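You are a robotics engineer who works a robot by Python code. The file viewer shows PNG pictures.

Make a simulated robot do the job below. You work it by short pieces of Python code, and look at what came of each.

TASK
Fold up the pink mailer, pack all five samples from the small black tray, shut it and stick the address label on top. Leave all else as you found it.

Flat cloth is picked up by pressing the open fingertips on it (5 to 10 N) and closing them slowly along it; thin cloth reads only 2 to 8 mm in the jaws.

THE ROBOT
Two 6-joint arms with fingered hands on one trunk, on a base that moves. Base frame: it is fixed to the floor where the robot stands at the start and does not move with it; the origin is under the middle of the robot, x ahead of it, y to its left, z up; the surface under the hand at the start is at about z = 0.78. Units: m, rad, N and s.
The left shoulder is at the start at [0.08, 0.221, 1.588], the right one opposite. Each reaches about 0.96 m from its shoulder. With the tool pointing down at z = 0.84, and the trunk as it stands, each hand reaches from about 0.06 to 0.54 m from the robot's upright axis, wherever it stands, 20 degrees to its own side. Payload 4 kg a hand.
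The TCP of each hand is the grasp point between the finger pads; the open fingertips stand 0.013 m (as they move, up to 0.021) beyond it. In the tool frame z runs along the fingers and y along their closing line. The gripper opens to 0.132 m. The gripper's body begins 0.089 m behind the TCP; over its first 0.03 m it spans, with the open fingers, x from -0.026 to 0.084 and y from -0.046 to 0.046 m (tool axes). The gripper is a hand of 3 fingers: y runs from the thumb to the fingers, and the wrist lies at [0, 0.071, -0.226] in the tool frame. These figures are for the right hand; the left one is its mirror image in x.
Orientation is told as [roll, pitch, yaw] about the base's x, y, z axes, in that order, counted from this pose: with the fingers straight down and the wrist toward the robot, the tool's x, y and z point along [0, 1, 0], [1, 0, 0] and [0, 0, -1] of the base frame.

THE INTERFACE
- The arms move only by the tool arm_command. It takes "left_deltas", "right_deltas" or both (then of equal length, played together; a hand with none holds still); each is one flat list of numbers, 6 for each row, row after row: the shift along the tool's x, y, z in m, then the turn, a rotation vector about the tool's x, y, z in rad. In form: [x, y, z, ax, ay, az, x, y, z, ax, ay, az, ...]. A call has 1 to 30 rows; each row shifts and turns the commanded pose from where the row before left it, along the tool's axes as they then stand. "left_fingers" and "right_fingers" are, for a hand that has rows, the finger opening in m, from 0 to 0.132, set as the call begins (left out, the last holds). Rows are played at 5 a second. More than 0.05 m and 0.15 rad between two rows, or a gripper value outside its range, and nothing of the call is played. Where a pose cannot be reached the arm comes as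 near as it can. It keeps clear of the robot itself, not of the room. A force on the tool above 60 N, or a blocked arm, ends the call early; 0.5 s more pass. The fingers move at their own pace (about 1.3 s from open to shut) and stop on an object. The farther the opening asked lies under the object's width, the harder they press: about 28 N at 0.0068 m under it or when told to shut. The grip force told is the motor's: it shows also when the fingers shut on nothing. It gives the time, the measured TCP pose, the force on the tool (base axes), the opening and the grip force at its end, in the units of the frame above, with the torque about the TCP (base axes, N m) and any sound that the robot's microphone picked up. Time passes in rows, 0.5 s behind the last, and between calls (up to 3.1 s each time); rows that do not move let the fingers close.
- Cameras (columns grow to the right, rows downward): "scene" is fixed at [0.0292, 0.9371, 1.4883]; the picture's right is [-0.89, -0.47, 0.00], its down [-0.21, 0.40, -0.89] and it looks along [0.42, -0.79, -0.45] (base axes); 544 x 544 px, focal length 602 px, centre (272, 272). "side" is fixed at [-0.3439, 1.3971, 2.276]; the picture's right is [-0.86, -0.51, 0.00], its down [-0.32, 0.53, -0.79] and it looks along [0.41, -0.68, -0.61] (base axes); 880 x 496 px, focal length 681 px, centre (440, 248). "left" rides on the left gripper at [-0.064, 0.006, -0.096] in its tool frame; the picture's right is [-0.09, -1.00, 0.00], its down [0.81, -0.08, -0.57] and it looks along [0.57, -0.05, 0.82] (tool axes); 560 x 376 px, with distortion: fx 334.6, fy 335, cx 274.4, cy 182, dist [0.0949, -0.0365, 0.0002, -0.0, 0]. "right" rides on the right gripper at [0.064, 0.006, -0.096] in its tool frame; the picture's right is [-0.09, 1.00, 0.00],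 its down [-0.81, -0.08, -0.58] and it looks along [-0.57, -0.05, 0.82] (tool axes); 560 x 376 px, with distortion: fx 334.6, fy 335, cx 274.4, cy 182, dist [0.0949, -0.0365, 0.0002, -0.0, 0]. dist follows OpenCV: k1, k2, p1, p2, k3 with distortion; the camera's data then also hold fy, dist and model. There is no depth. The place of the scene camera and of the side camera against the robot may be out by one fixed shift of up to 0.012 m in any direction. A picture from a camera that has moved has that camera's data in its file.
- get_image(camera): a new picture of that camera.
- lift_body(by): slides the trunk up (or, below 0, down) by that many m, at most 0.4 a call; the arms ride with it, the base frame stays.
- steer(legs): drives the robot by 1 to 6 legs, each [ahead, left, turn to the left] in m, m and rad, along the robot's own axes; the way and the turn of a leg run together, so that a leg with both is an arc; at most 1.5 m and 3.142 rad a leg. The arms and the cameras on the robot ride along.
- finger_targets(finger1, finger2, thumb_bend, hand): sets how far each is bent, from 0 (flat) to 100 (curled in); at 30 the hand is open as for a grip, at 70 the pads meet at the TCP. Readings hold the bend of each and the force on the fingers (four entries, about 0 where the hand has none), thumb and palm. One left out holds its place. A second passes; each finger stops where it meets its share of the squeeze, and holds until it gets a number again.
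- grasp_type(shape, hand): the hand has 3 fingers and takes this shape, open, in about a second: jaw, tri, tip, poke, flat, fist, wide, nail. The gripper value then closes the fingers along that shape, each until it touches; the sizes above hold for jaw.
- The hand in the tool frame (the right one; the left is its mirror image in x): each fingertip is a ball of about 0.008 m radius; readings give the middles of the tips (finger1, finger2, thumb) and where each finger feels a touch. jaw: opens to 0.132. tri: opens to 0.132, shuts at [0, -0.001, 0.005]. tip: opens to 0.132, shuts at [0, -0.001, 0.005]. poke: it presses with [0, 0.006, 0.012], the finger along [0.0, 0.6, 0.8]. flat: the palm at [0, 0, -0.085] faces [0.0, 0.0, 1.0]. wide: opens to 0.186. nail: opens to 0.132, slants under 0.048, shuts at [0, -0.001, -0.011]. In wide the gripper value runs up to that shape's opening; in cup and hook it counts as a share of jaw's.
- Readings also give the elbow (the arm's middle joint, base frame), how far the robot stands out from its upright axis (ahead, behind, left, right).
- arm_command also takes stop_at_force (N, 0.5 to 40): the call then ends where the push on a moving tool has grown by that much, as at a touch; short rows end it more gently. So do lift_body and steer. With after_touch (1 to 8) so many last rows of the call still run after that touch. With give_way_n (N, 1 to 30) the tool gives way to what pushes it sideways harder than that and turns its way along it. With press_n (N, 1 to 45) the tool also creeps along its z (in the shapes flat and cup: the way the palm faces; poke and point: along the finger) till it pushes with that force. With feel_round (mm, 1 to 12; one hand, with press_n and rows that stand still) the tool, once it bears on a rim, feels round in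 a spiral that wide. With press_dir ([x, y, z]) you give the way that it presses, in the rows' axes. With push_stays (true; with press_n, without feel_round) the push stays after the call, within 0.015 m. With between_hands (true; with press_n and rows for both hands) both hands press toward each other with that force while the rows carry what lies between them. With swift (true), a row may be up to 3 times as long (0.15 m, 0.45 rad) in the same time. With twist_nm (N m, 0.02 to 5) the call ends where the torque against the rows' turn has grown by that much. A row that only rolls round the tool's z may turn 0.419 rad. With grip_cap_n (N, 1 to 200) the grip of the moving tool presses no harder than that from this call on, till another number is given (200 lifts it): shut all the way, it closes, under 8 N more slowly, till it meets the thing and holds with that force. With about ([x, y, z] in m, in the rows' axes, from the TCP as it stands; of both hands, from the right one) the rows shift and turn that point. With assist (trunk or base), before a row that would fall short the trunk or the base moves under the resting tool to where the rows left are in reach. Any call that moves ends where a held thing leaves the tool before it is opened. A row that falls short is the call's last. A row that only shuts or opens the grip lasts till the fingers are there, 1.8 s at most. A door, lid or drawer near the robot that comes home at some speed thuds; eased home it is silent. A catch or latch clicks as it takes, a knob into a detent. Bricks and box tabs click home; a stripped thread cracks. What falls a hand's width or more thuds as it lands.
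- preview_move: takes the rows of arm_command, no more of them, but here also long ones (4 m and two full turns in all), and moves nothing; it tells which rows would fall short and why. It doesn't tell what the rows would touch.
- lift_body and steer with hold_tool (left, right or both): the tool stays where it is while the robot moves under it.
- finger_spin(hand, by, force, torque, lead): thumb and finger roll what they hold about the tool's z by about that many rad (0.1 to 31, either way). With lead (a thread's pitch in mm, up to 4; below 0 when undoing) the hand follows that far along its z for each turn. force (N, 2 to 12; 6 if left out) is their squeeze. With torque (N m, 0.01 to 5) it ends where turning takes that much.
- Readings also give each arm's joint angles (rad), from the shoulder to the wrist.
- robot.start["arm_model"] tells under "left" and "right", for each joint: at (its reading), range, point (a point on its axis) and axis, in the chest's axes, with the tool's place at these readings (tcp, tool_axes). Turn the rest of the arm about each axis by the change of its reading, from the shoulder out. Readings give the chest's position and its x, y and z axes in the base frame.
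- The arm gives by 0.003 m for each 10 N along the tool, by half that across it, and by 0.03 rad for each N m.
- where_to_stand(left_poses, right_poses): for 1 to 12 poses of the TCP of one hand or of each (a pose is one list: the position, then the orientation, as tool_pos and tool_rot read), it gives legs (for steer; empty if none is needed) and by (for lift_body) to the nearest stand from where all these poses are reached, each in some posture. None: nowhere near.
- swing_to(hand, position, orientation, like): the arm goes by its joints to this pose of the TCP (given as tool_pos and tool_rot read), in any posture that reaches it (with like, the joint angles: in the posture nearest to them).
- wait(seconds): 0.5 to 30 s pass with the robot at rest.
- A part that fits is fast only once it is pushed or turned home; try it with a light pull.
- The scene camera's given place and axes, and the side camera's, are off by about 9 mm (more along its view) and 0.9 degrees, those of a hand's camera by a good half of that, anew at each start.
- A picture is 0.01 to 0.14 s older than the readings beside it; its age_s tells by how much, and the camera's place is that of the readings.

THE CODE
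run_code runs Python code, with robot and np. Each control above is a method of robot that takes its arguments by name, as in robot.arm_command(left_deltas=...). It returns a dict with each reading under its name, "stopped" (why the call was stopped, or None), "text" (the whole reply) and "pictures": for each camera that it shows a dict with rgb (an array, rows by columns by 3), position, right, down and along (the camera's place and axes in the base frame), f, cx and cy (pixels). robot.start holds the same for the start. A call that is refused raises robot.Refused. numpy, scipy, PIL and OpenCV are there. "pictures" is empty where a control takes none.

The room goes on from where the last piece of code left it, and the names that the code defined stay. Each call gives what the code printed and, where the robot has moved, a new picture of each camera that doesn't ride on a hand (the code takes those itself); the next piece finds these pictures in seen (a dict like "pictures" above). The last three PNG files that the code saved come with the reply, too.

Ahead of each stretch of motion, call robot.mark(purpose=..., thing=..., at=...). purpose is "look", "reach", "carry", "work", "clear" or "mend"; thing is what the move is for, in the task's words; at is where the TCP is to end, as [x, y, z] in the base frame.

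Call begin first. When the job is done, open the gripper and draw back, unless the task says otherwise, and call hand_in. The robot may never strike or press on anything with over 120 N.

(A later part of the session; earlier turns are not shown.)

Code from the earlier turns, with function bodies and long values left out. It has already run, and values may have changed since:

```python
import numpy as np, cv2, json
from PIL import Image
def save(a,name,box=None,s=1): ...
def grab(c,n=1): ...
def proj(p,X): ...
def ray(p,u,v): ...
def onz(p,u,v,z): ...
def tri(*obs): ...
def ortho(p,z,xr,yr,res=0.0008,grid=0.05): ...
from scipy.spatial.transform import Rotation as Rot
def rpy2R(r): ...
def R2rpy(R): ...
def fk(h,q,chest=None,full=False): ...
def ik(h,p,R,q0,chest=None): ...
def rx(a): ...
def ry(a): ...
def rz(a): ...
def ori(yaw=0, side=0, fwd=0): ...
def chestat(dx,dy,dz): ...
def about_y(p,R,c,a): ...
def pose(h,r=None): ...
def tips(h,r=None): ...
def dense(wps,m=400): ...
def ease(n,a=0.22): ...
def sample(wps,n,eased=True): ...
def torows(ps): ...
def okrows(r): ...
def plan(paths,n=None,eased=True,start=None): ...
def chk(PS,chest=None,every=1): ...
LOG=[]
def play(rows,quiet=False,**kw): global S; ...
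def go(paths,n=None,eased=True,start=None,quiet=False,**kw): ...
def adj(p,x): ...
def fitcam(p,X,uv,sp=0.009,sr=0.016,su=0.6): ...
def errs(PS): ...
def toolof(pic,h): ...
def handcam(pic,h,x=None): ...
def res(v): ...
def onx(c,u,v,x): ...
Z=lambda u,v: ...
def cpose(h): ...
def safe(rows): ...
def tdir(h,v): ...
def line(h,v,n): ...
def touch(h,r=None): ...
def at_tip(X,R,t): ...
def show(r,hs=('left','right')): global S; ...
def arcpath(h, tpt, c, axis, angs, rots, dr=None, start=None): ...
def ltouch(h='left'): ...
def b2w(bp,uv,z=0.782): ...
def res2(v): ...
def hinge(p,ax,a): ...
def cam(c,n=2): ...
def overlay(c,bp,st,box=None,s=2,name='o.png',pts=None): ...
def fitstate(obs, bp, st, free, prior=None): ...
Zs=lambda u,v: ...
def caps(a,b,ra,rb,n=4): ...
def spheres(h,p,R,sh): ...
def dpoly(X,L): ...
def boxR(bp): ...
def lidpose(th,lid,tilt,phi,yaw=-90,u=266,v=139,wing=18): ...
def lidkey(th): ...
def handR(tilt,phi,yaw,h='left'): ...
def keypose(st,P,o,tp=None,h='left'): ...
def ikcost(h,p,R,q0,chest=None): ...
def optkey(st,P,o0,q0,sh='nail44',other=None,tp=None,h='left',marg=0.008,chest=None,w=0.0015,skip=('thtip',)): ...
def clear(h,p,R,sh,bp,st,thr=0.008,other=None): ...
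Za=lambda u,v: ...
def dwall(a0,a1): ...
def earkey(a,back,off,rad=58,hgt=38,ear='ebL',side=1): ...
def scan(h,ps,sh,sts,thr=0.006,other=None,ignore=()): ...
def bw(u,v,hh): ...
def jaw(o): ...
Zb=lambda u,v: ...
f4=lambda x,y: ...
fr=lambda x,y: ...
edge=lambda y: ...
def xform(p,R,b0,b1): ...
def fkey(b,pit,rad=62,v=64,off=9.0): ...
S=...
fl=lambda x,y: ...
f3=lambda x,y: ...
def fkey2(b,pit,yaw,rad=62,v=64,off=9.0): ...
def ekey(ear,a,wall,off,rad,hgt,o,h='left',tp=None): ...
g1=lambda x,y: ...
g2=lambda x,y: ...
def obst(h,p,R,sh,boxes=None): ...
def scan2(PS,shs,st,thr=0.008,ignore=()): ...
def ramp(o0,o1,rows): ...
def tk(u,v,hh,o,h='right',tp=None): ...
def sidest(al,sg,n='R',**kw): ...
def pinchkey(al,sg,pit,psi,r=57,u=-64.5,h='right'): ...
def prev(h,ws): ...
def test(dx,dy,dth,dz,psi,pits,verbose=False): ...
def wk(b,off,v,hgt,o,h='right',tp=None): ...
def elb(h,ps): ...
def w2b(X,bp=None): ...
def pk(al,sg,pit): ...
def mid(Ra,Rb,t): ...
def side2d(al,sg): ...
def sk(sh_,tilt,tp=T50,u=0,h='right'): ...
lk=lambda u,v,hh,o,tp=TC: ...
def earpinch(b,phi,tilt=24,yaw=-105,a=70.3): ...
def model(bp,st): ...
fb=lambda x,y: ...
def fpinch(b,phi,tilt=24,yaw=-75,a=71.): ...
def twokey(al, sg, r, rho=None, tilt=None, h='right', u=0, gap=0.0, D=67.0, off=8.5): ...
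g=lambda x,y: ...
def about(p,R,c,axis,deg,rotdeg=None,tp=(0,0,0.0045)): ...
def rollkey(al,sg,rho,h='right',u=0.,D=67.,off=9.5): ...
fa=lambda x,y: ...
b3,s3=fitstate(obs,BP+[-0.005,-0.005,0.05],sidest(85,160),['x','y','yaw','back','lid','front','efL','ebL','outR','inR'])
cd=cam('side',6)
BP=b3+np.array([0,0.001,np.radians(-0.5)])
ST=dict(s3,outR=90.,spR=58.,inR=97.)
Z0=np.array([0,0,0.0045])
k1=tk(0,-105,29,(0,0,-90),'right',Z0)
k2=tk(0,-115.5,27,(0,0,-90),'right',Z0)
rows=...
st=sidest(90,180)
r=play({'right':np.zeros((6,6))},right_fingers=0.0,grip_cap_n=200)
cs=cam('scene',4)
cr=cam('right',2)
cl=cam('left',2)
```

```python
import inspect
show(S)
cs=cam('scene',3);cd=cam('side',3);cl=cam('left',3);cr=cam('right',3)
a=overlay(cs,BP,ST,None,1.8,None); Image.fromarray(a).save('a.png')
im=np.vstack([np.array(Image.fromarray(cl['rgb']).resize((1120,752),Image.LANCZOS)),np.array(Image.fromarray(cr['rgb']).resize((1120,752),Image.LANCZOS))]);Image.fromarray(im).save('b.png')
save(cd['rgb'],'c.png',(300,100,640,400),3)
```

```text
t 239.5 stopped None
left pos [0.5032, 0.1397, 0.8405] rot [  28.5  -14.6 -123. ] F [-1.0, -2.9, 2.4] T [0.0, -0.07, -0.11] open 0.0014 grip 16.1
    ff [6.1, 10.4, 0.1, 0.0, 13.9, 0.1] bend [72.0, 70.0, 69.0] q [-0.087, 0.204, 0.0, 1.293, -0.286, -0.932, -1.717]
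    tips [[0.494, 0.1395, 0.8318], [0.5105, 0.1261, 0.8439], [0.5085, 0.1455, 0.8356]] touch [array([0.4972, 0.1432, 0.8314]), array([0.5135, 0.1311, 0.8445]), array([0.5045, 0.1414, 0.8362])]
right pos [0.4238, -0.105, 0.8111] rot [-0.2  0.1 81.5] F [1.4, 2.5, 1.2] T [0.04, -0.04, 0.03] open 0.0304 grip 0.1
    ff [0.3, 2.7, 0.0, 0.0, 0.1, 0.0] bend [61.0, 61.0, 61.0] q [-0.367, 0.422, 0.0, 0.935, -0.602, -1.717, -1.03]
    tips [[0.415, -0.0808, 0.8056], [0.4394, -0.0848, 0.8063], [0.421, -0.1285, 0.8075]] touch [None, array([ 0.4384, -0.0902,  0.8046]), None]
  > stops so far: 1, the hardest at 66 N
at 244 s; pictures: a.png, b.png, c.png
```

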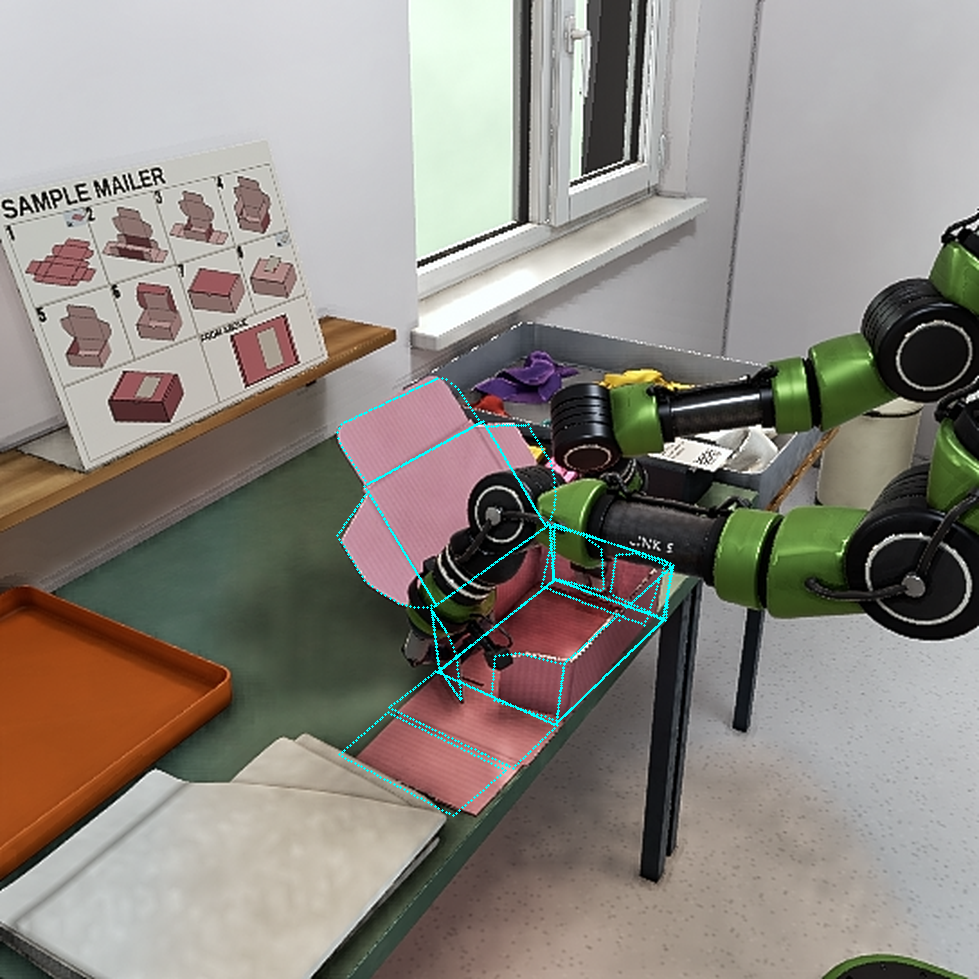

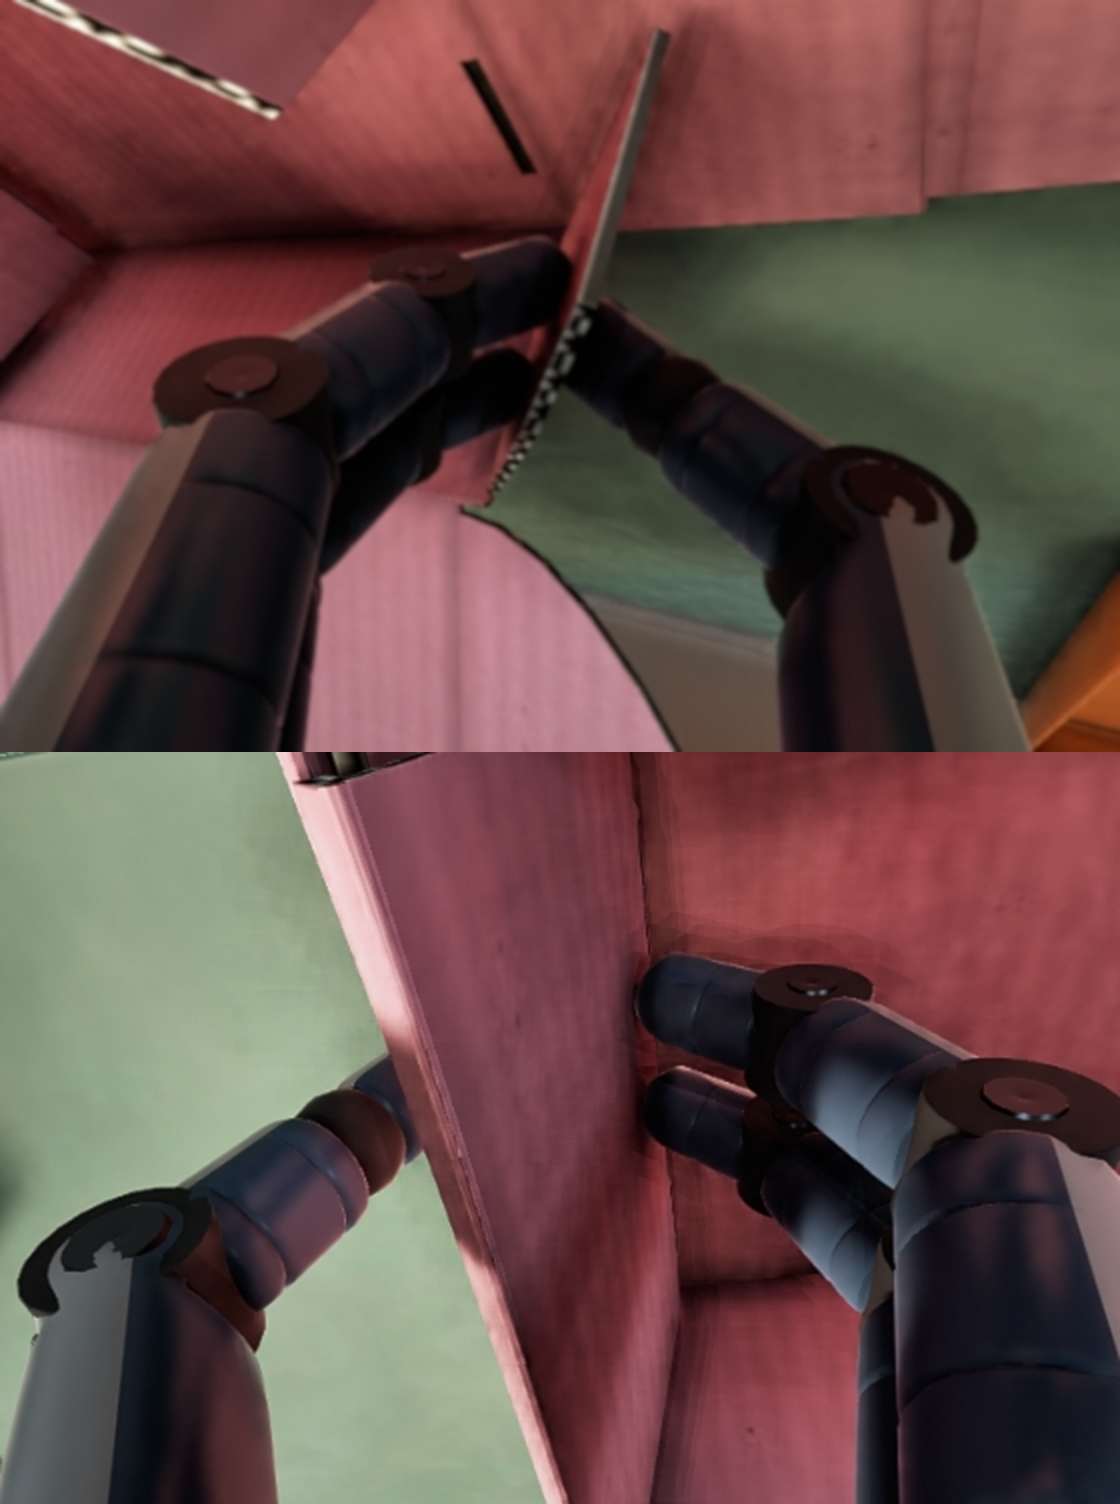

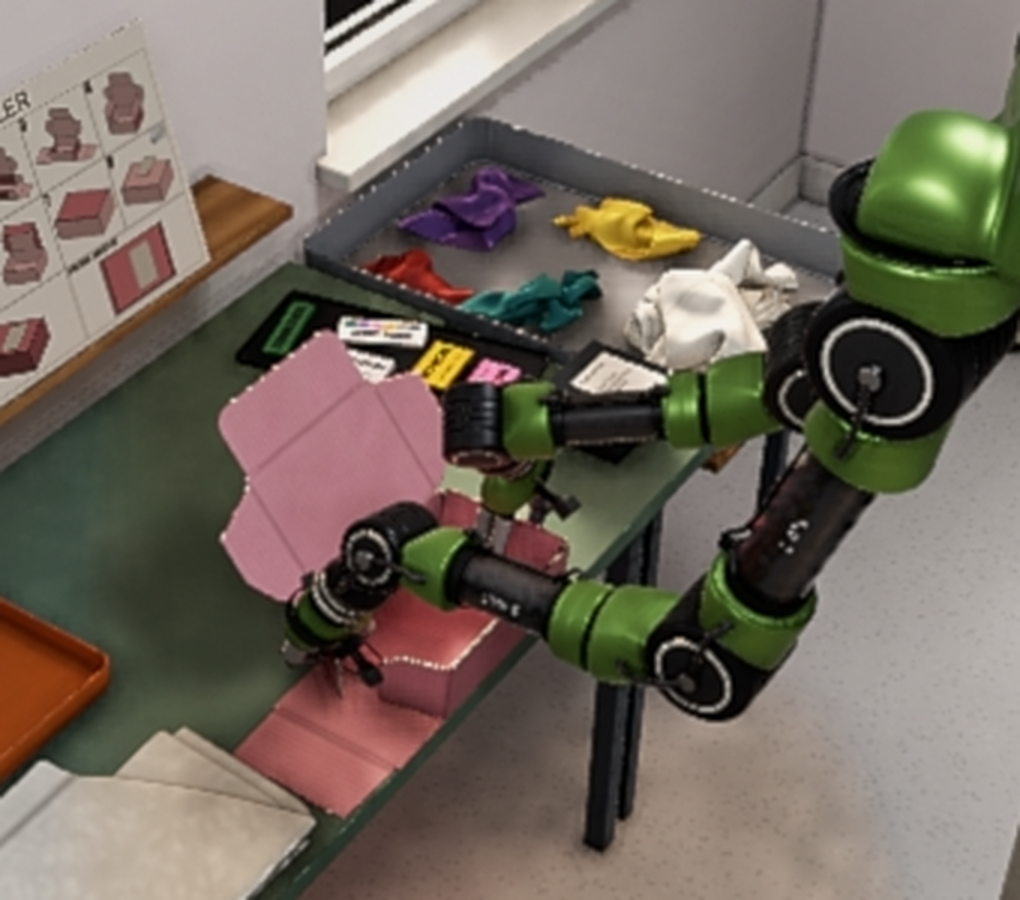

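```python
def grid(c,box,s,name,step=10):
    im=Image.fromarray(c['rgb']).crop(box);im=np.array(im.resize((int(im.width*s),int(im.height*s)),Image.BICUBIC))
    for x in range((box[0]//step+1)*step,box[2],step):
        cv2.line(im,(int((x-box[0])*s),0),(int((x-box[0])*s),8),(255,255,0),1)
        if x%(2*step)==0: cv2.putText(im,str(x),(int((x-box[0])*s)-12,20),0,0.4,(255,255,0),1)
    for y in range((box[1]//step+1)*step,box[3],step):
        cv2.line(im,(0,int((y-box[1])*s)),(8,int((y-box[1])*s)),(255,255,0),1)
        if y%(2*step)==0: cv2.putText(im,str(y),(10,int((y-box[1])*s)+4),0,0.4,(255,255,0),1)
    Image.fromarray(im).save(name)
save(cs['rgb'],'a.png',(180,280,400,470),5)
overlay(cr,BP,ST,None,2,'b.png')
overlay(cl,BP,ST,None,2,'c.png');
```

```text
at 244 s; pictures: a.png, b.png, c.png
```

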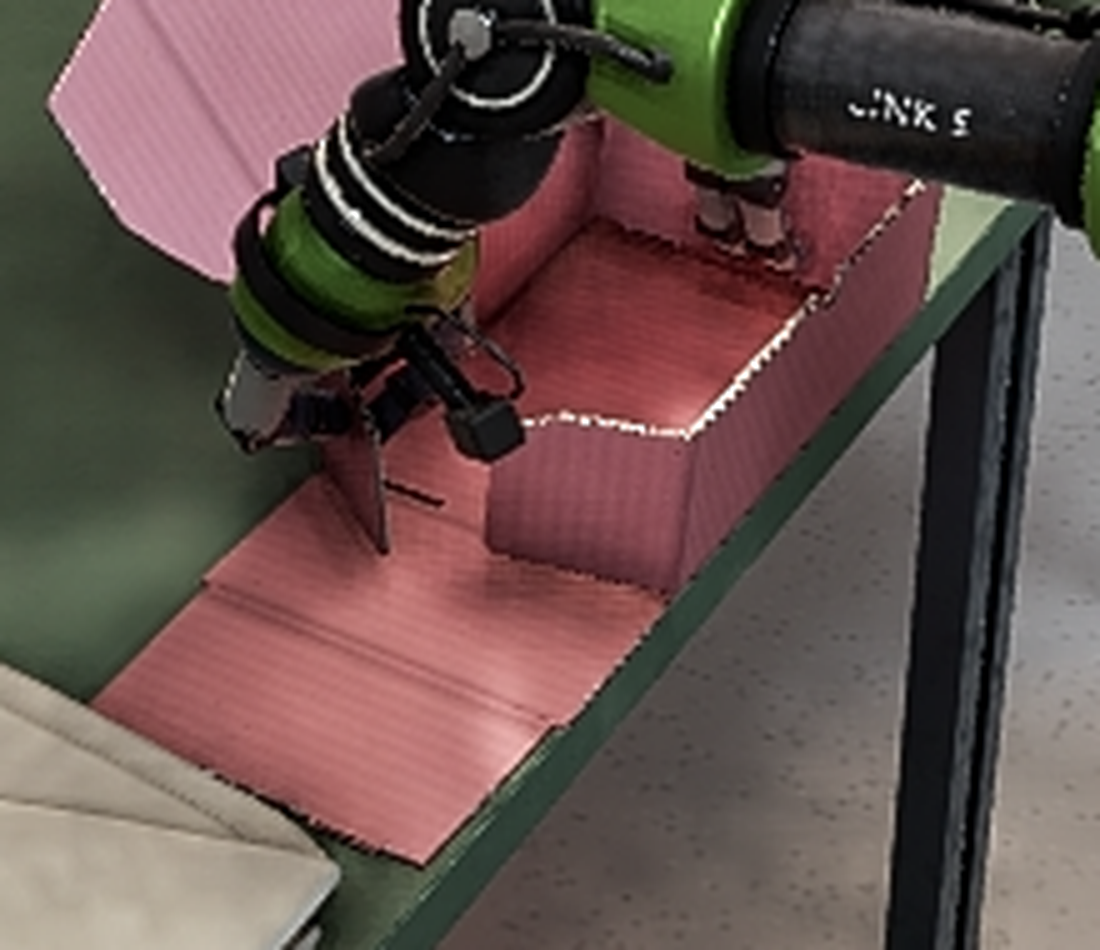

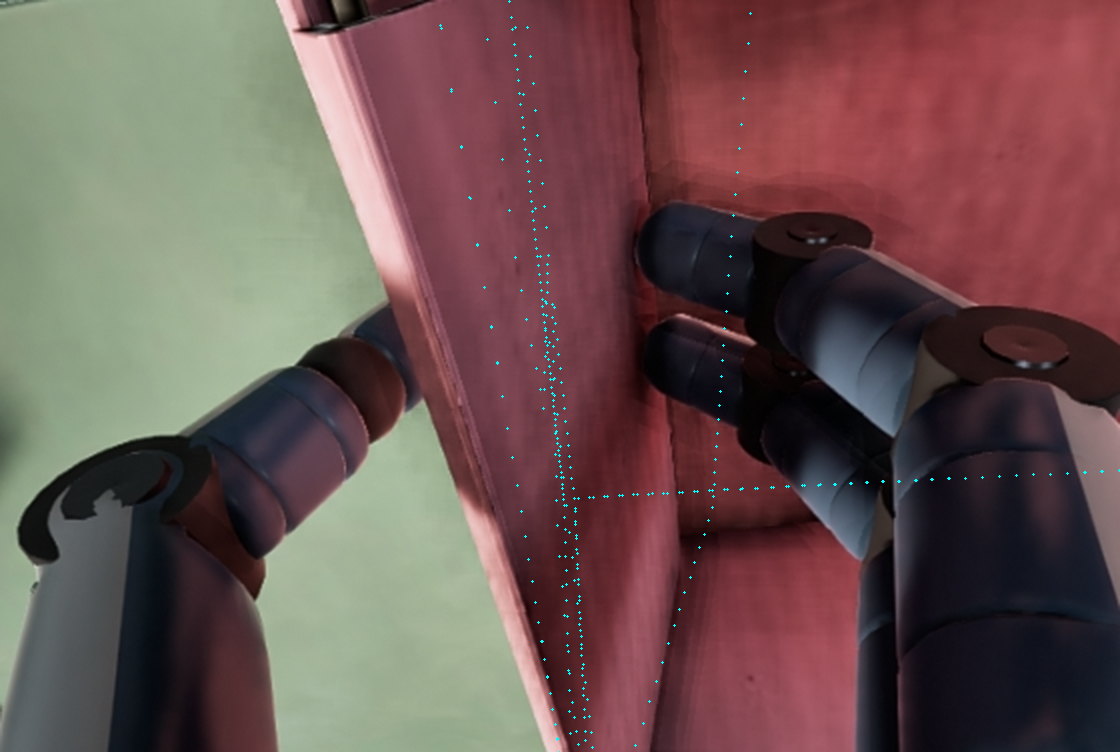

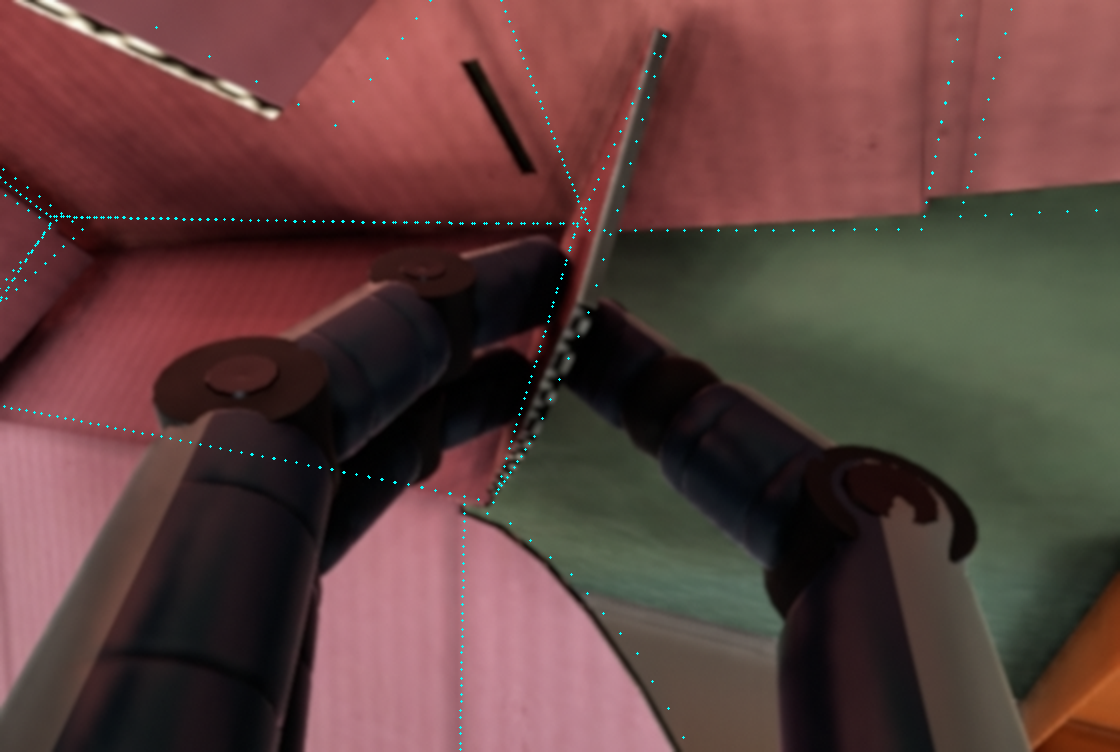

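```python
sp=lambda x,y:(180+x/5-0.5,280+y/5-0.5)
hp=lambda x,y:(x/2-0.5,y/2-0.5)
obs=[(cs,('outL',79.5,198),sp(203,580)),(cs,('outL',-79.5,198),sp(567,728)),(cs,('inL',-71.5,280),sp(425,865)),(cs,('front',-155.7,116),sp(690,437)),(cs,('outL',-79.5,119),sp(668,600)),(cs,('wingL',275,177.4),sp(48,103)),
 (cl,('outL',79.5,198),hp(925,212)),(cl,('floor',53,112.5),hp(533,172)),(cl,('floor',25,112.5),hp(468,62)),(cl,('lid',156,108),hp(462,510)),(cl,('ebL',85,189),hp(662,32))]
b,s=fitstate(obs,BP,ST,['x','y','yaw','back','front','lid','ebL'])
s.update(outR=92,spR=65,inR=97)
overlay(cr,b,s,None,2,'b.png');overlay(cs,b,s,(180,200,400,470),4,'a.png')
for t in tips('right'): print(np.round(w2b(t,b)*1000,1),t[2])
```

```text
bp [ 0.451  -0.0005] -2.96 {'back': np.float64(85.6), 'lid': np.float64(-33.3), 'wingL': np.float64(3.2), 'ebL': np.float64(53.1), 'flap': np.float64(-5.2), 'ebR': 90.0, 'front': np.float64(83.0), 'efL': np.float64(75.9), 'efR': 90.0, 'outR': 90.0, 'spR': 58.0, 'inR': 97.0, 'tip': 0.0} res [-1.1, -1.1, -0.2, -1.9, 0.4, -2.3, 1.0, -2.3, -0.0, -1.0, -0.4, -0.7, -1.2, -0.8, -1.2, -4.2, 4.2, 1.6, 1.8, -5.9, -0.3, 0.8]
[-31800. -82100.  25600.] 0.8056405270775361
[ -7300. -84700.  26300.] 0.8063149239292896
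[ -23300. -129300.   27500.] 0.8075257179918464
at 244 s; pictures: b.png, a.png
```

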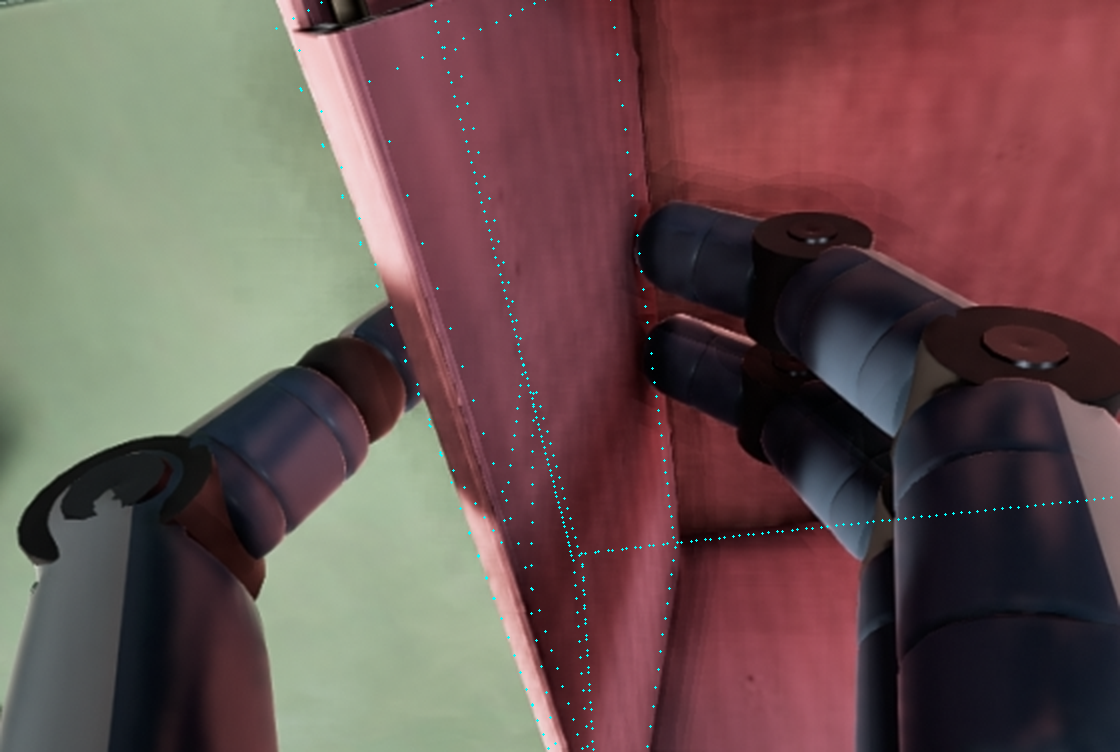

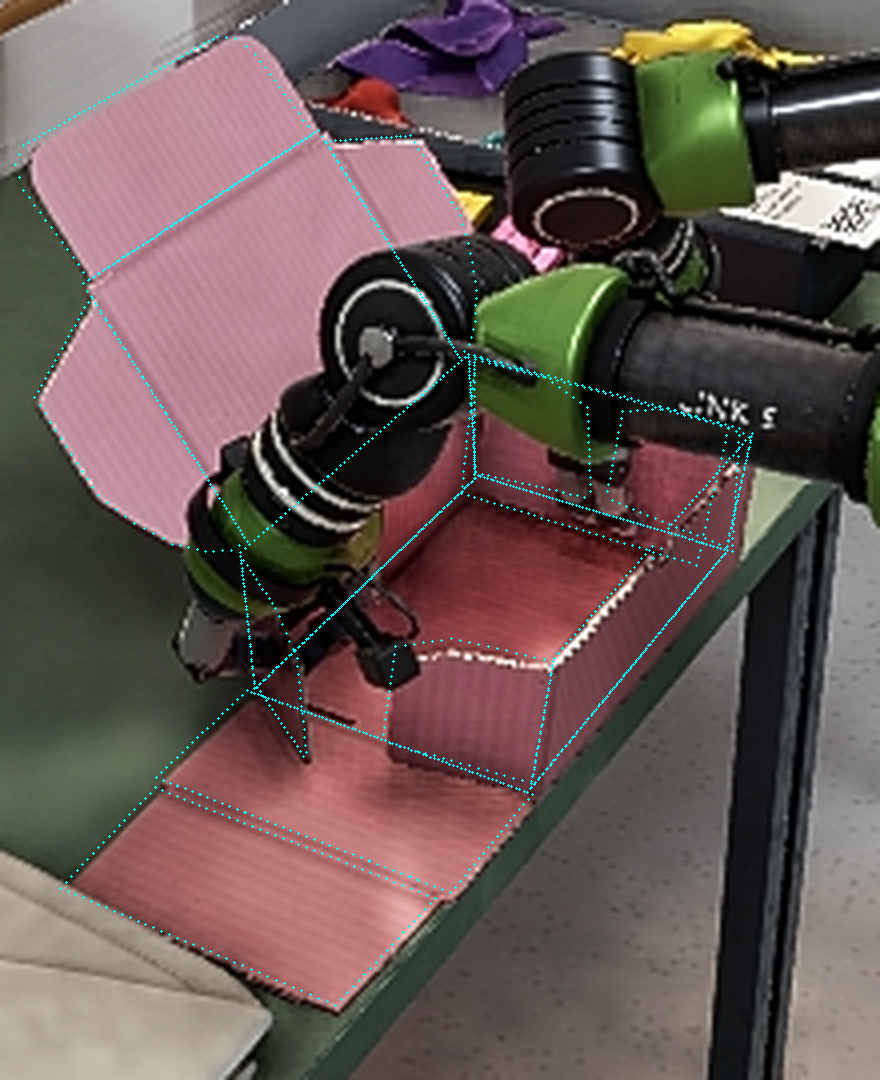

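```python
BP=b.copy();ST=dict(s);ST['efL']=70
for r in LOG[-9:]:
    print(r['t'],r['stopped'],r['right_tool_pos'],'open',r['right_opening'],'grip',r['right_grip_force'],r['right_bend'],r['right_finger forces'],r['right_contact_force'])
print(S['text'])
```

```text
213.3 None [0.4217, -0.1002, 0.8761] open 0.0498 grip 0.0 [55.0, 54.0, 55.0] [1.1, 1.1, 0.1, 0.0, 0.0, 0.1] [-1.7, -0.9, 1.4]
214.9 None [0.422, -0.1003, 0.8761] open 0.0498 grip 0.0 [55.0, 55.0, 55.0] [1.4, 0.0, 0.0, 0.0, 0.0, 0.0] [-0.3, -0.5, 1.4]
218.8 None [0.4219, -0.1004, 0.8759] open 0.0489 grip 0.1 [55.0, 55.0, 55.0] [1.2, 0.1, 0.0, 0.1, 0.0, 0.1] [-0.7, -0.5, 1.0]
222.3 None [0.422, -0.1003, 0.8759] open 0.05 grip 0.1 [55.0, 55.0, 55.0] [1.2, 0.0, 0.1, 0.0, 0.1, 0.0] [-0.1, -0.8, 0.1]
224.7 None [0.4218, -0.1004, 0.8759] open 0.0497 grip 0.0 [55.0, 55.0, 55.0] [1.1, 0.0, 0.1, 0.0, 0.0, 0.0] [-0.2, -0.4, 0.8]
228.1 None [0.4244, -0.0771, 0.8289] open 0.0497 grip 0.0 [55.0, 55.0, 55.0] [0.3, 1.2, 0.0, 0.1, 0.0, 0.0] [0.4, 1.0, 2.0]
232.4 None [0.4244, -0.0959, 0.8129] open 0.0374 grip 0.0 [58.0, 58.0, 60.0] [0.1, 0.7, 0.0, 0.1, 0.3, 0.0] [-0.1, 0.7, 0.3]
234.6 None [0.4239, -0.1048, 0.8111] open 0.0307 grip 0.0 [62.0, 60.0, 61.0] [0.9, 2.1, 0.0, 0.0, 0.0, 0.0] [0.8, 2.3, 0.3]
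239.5 None [0.4238, -0.105, 0.8111] open 0.0304 grip 0.1 [61.0, 61.0, 61.0] [0.3, 2.7, 0.0, 0.0, 0.1, 0.0] [1.4, 2.5, 1.2]
t: 239.5
left_tool_pos: [0.5032, 0.1397, 0.8405]
left_tool_rot: [0.498, -0.254, -2.146]
left_contact_force: [-1.0, -2.9, 2.4]
left_mean force: [-1.19, -2.03, 2.31]
left_wrist_torque: [0.0, -0.07, -0.11]
left_opening: 0.0014
left_grip_force: 16.1
left_shape: jaw
left_bend: [72.0, 70.0, 69.0]
left_finger forces: [6.1, 10.4, 0.1, 0.0, 13.9, 0.1]
left_fingertips: [[-0.0114, 0.0028, 0.0049], [0.0126, 0.0081, 0.0052], [-0.0002, -0.0088, 0.0031]]
left_touch: [[-0.0104, -0.002, 0.0045], [0.0134, 0.0026, 0.0033], [-0.0016, -0.0031, 0.0033]]
left_joint angles: [-0.087, 0.204, 0.0, 1.293, -0.286, -0.932, -1.717]
left_elbow: [0.0623, 0.2084, 1.1129]
right_tool_pos: [0.4238, -0.105, 0.8111]
right_tool_rot: [-0.003, 0.001, 1.423]
right_contact_force: [1.4, 2.5, 1.2]
right_mean force: [1.29, 2.85, 0.19]
right_wrist_torque: [0.04, -0.04, 0.03]
right_opening: 0.0304
right_grip_force: 0.1
right_shape: jaw
right_bend: [61.0, 61.0, 61.0]
right_finger forces: [0.3, 2.7, 0.0, 0.0, 0.1, 0.0]
right_fingertips: [[0.0123, 0.0226, 0.0054], [-0.0124, 0.0223, 0.0048], [-0.0007, -0.0236, 0.0036]]
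right_touch: [-, [-0.0122, 0.0168, 0.0065], -]
right_joint angles: [-0.367, 0.422, 0.0, 0.935, -0.602, -1.717, -1.03]
right_elbow: [0.1257, -0.1526, 1.1469]
right joints allow a turn about the tool's z of: [4.189, -1.745]
trunk travel left (down, up): [-0.726, 0.114]
robot x, y, heading: [-0.1303, -0.0033, 0.004]
stands out: [0.662, 0.29, 0.299, 0.313]
chest position: [-0.1255, -0.0014, 1.4729]
chest axes: [[1.0, 0.0043, -0.0024], [-0.0043, 1.0, -0.0003], [0.0024, 0.0004, 1.0]]
stops so far: 1, the hardest at 66 N
at 244 s; pictures: none, as the robot has not moved
```

```python
Rr=handR(0,0,-90,'right')
print(np.round(np.degrees(Rot.from_matrix(Rr@pose('right')[1].T).as_rotvec()),1))
tgt=bw(-14,-111,30.5)
robot.mark(purpose='work',thing='right inner wall of the pink mailer',at=[float(x) for x in tgt])
PS,rows=plan({'right':[(tgt,Rr)]},n=5)
rows['right']=np.vstack([rows['right'],np.zeros((2,6))])
r=play(rows,right_fingers=0.002,grip_cap_n=28)
for t in tips('right'): print(np.round(w2b(t,BP),1))
save(grab('right')['rgb'],'b.png',None,2)
```

```text
[0.1 0.2 5.5]
t 245.8 stopped None
right pos [0.4301, -0.1121, 0.8102] rot [ 0.1  0.  86.9] F [0.1, -1.2, -0.7] T [0.02, 0.04, -0.03] open 0.0165 grip 28.3
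    ff [10.2, 9.0, 0.0, 0.0, 20.2, 0.0] bend [67.0, 66.0, 68.0] q [-0.354, 0.417, 0.0, 0.942, -0.632, -1.662, -1.119]
    tips [[0.4192, -0.0962, 0.8062], [0.4427, -0.0979, 0.8069], [0.4291, -0.1183, 0.8118]] touch [array([ 0.4187, -0.1015,  0.806 ]), array([ 0.4429, -0.103 ,  0.8074]), array([ 0.4306, -0.1125,  0.8114])]
  > stops so far: 1, the hardest at 66 N
[-26.8 -97.2  26.2]
[ -3.3 -97.6  26.9]
[ -15.8 -118.7   31.8]
at 246 s; pictures: scene, side, b.png
```

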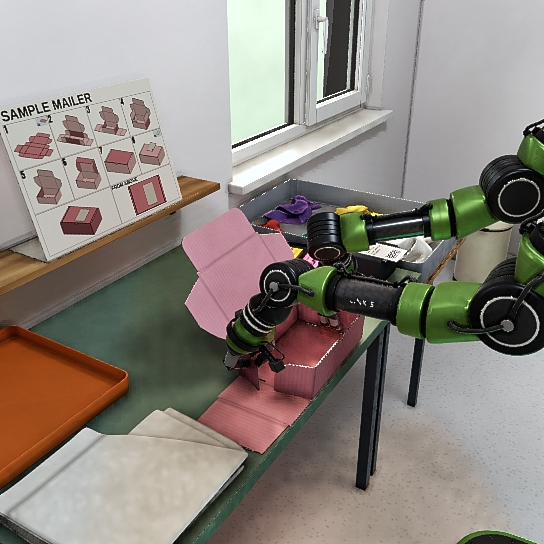

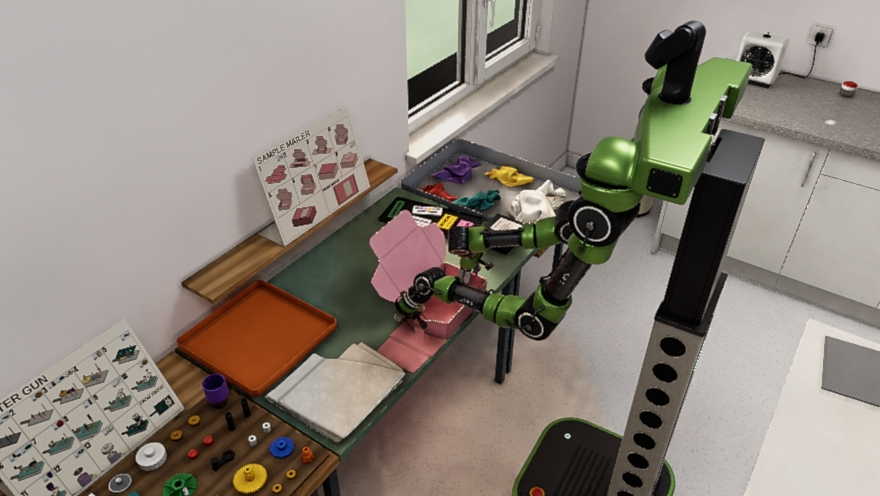

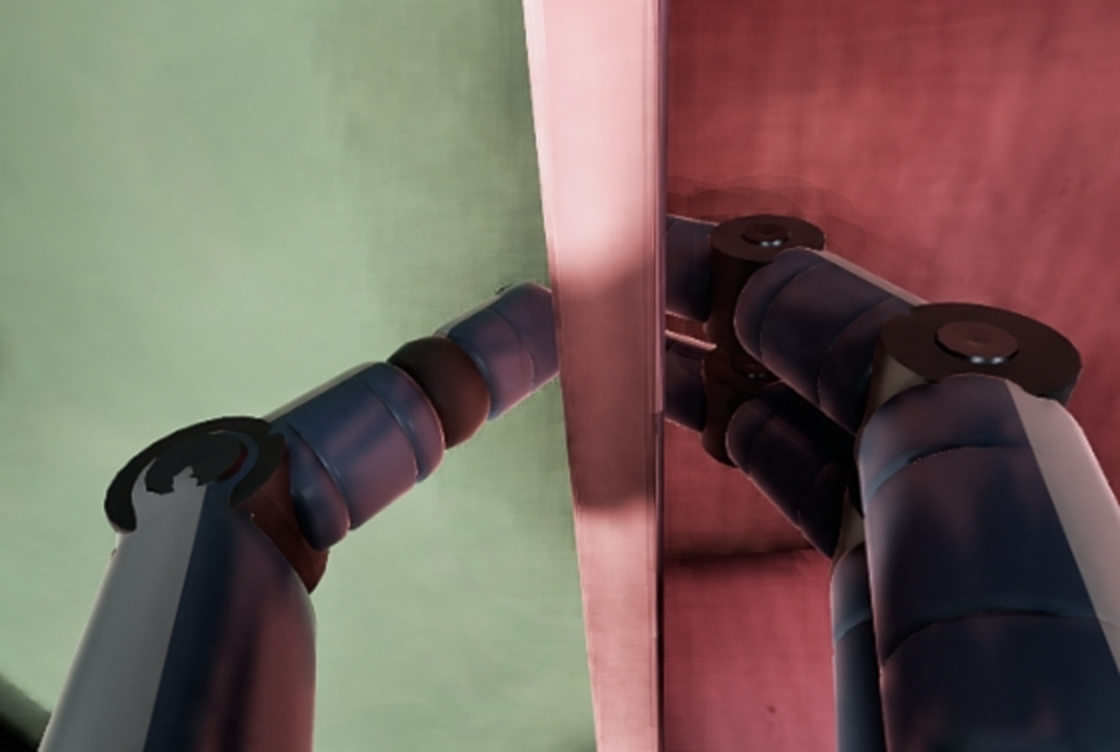

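```python
cs=cam('scene',3);cl=cam('left',3);cr=cam('right',3)
ST.update(outR=90,spR=90,inR=90)
overlay(cs,BP,ST,(180,200,400,470),4,'a.png');overlay(cl,BP,ST,None,2,'b.png');save(cs['rgb'],'c.png',(270,280,380,380),9)
print(S['text'])
```

```text
t: 245.8
left_tool_pos: [0.5021, 0.1398, 0.8407]
left_tool_rot: [0.499, -0.255, -2.14]
left_contact_force: [0.1, 1.0, 1.4]
left_mean force: [-0.27, 0.09, 1.1]
left_wrist_torque: [0.05, -0.04, 0.03]
left_opening: 0.0018
left_grip_force: 16.1
left_shape: jaw
left_bend: [71.0, 71.0, 69.0]
left_finger forces: [7.1, 7.9, 0.0, 0.0, 15.3, 0.0]
left_fingertips: [[-0.0117, 0.0046, 0.0043], [0.012, 0.0059, 0.0044], [-0.0002, -0.0088, 0.0031]]
left_touch: [[-0.0112, -0.0004, 0.0042], [0.0119, 0.0006, 0.0031], [0.0001, -0.0026, 0.0039]]
left_joint angles: [-0.087, 0.206, 0.0, 1.292, -0.29, -0.934, -1.714]
left_elbow: [0.0623, 0.2084, 1.1129]
right_tool_pos: [0.4301, -0.1121, 0.8102]
right_tool_rot: [0.002, 0.0, 1.516]
right_contact_force: [0.1, -1.2, -0.7]
right_mean force: [-0.08, -0.73, 0.08]
right_wrist_torque: [0.02, 0.04, -0.03]
right_opening: 0.0165
right_grip_force: 28.3
right_shape: jaw
right_bend: [67.0, 66.0, 68.0]
right_finger forces: [10.2, 9.0, 0.0, 0.0, 20.2, 0.0]
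right_fingertips: [[0.0117, 0.0153, 0.004], [-0.0118, 0.0149, 0.0033], [0.0007, -0.0062, -0.0016]]
right_touch: [[0.012, 0.01, 0.0042], [-0.0123, 0.0098, 0.0028], [-0.0005, -0.0004, -0.0012]]
right_joint angles: [-0.354, 0.417, 0.0, 0.942, -0.632, -1.662, -1.119]
right_elbow: [0.1238, -0.1565, 1.1444]
right joints allow a turn about the tool's z of: [4.363, -1.745]
trunk travel left (down, up): [-0.726, 0.114]
robot x, y, heading: [-0.1303, -0.0034, 0.004]
stands out: [0.663, 0.29, 0.299, 0.313]
chest position: [-0.1252, -0.0016, 1.4728]
chest axes: [[1.0, 0.0042, -0.0025], [-0.0042, 1.0, -0.0002], [0.0025, 0.0003, 1.0]]
stops so far: 1, the hardest at 66 N
at 246 s; pictures: a.png, b.png, c.png
```

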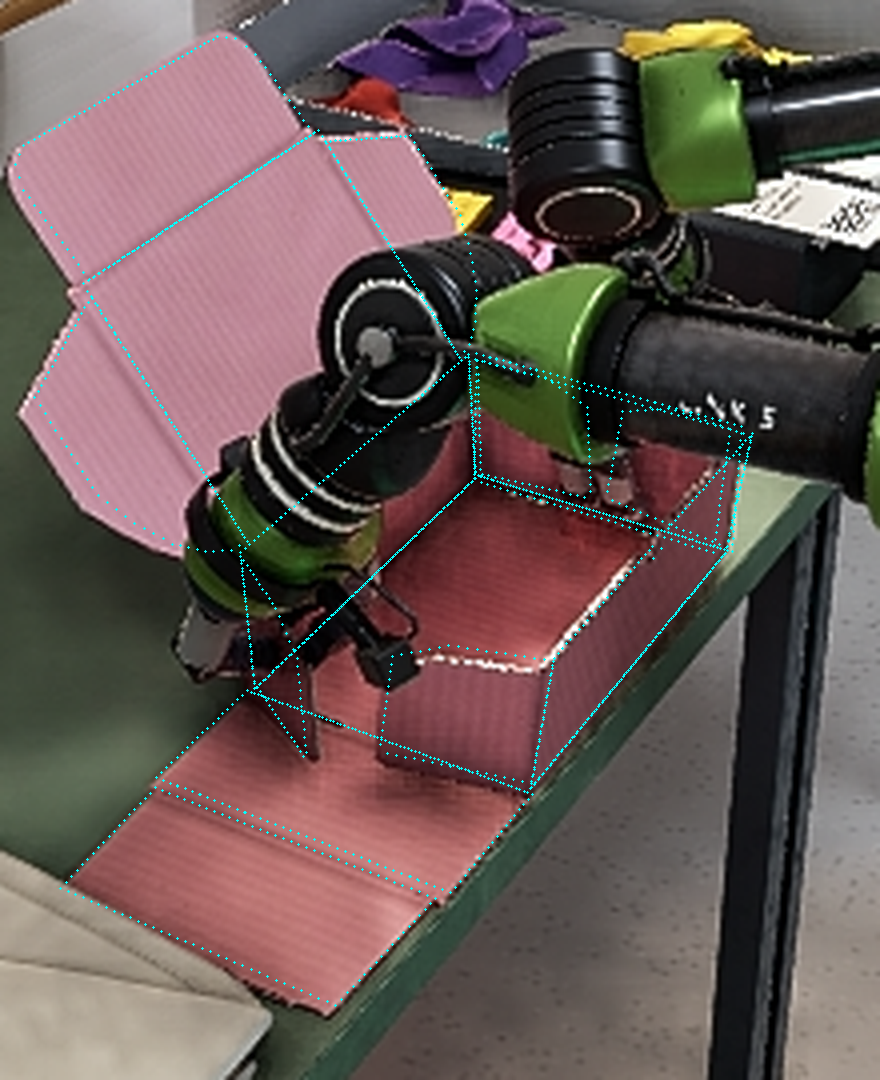

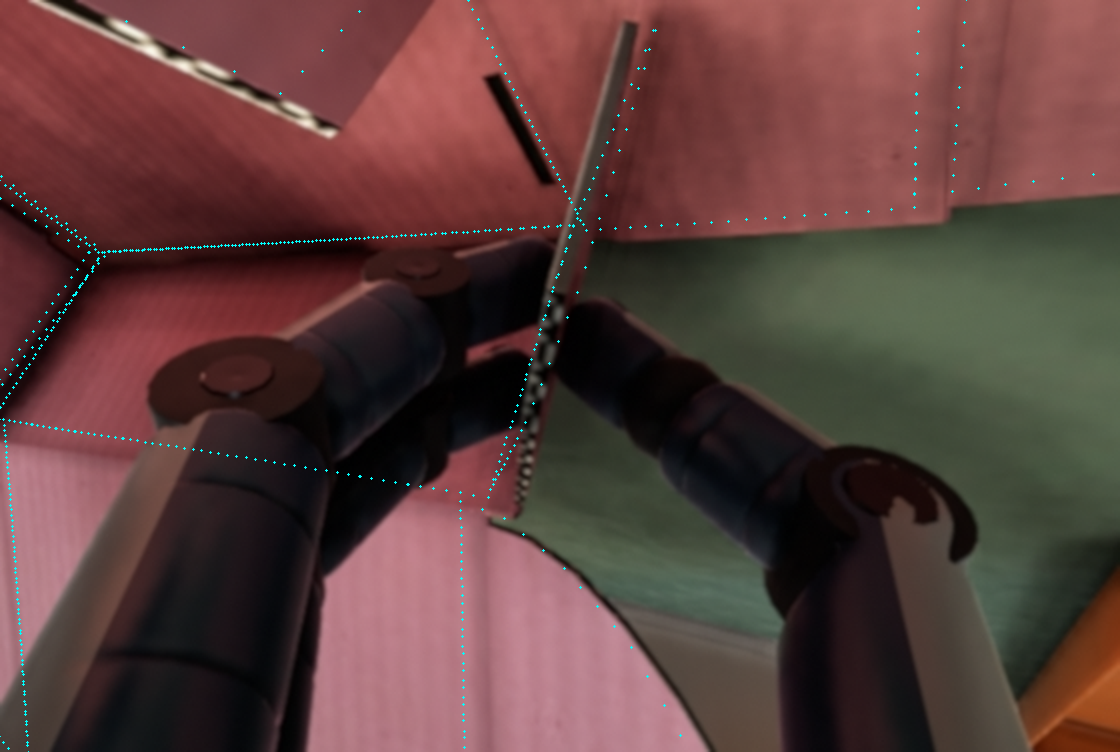

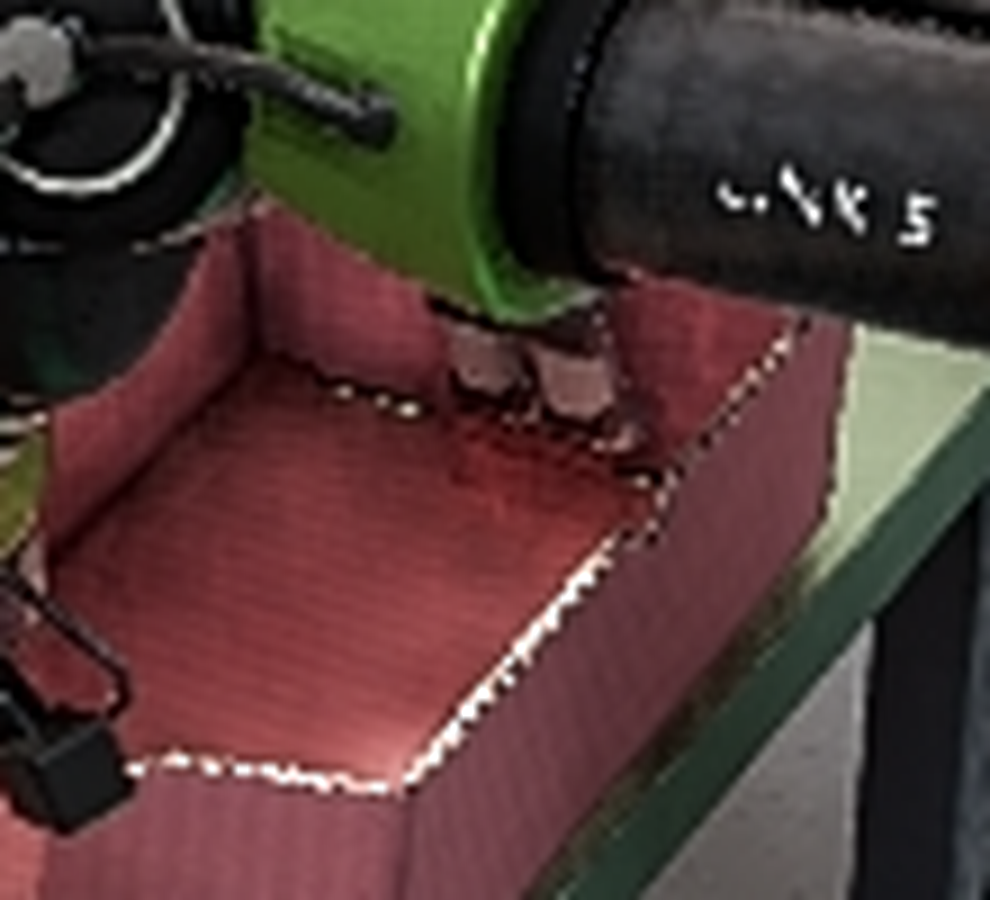

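```python
p,R=pose('right')
robot.mark(purpose='work',thing='right wall tabs of the pink mailer',at=[float(x) for x in p-[0,0,0.007]])
r=play({'right':np.array([[0,0,0.002,0,0,0]]*5+[[0]*6]*2,float)},stop_at_force=12)
cs=cam('scene',3);cl=cam('left',3)
save(cs['rgb'],'c.png',(270,280,380,380),9);save(cl['rgb'],'b.png',(0,40,200,240),4)
```

```text
t 247.4 stopped None
right pos [0.431, -0.1112, 0.8035] rot [-0.1 -0.1 86.7] F [-0.7, -2.1, 7.4] T [0.07, 0.01, -0.04] open 0.0148 grip 27.9
    ff [11.1, 9.7, 0.0, 0.0, 22.5, 0.0] bend [67.0, 67.0, 69.0] q [-0.353, 0.431, 0.0, 0.899, -0.63, -1.637, -1.1]
    tips [[0.4202, -0.0953, 0.7995], [0.4436, -0.097, 0.8002], [0.4313, -0.117, 0.8037]] touch [array([ 0.4204, -0.1023,  0.7991]), array([ 0.4427, -0.1023,  0.7999]), array([ 0.4309, -0.111 ,  0.8039])]
  > stops so far: 1, the hardest at 66 N
at 247 s; pictures: scene, side, c.png, b.png
```

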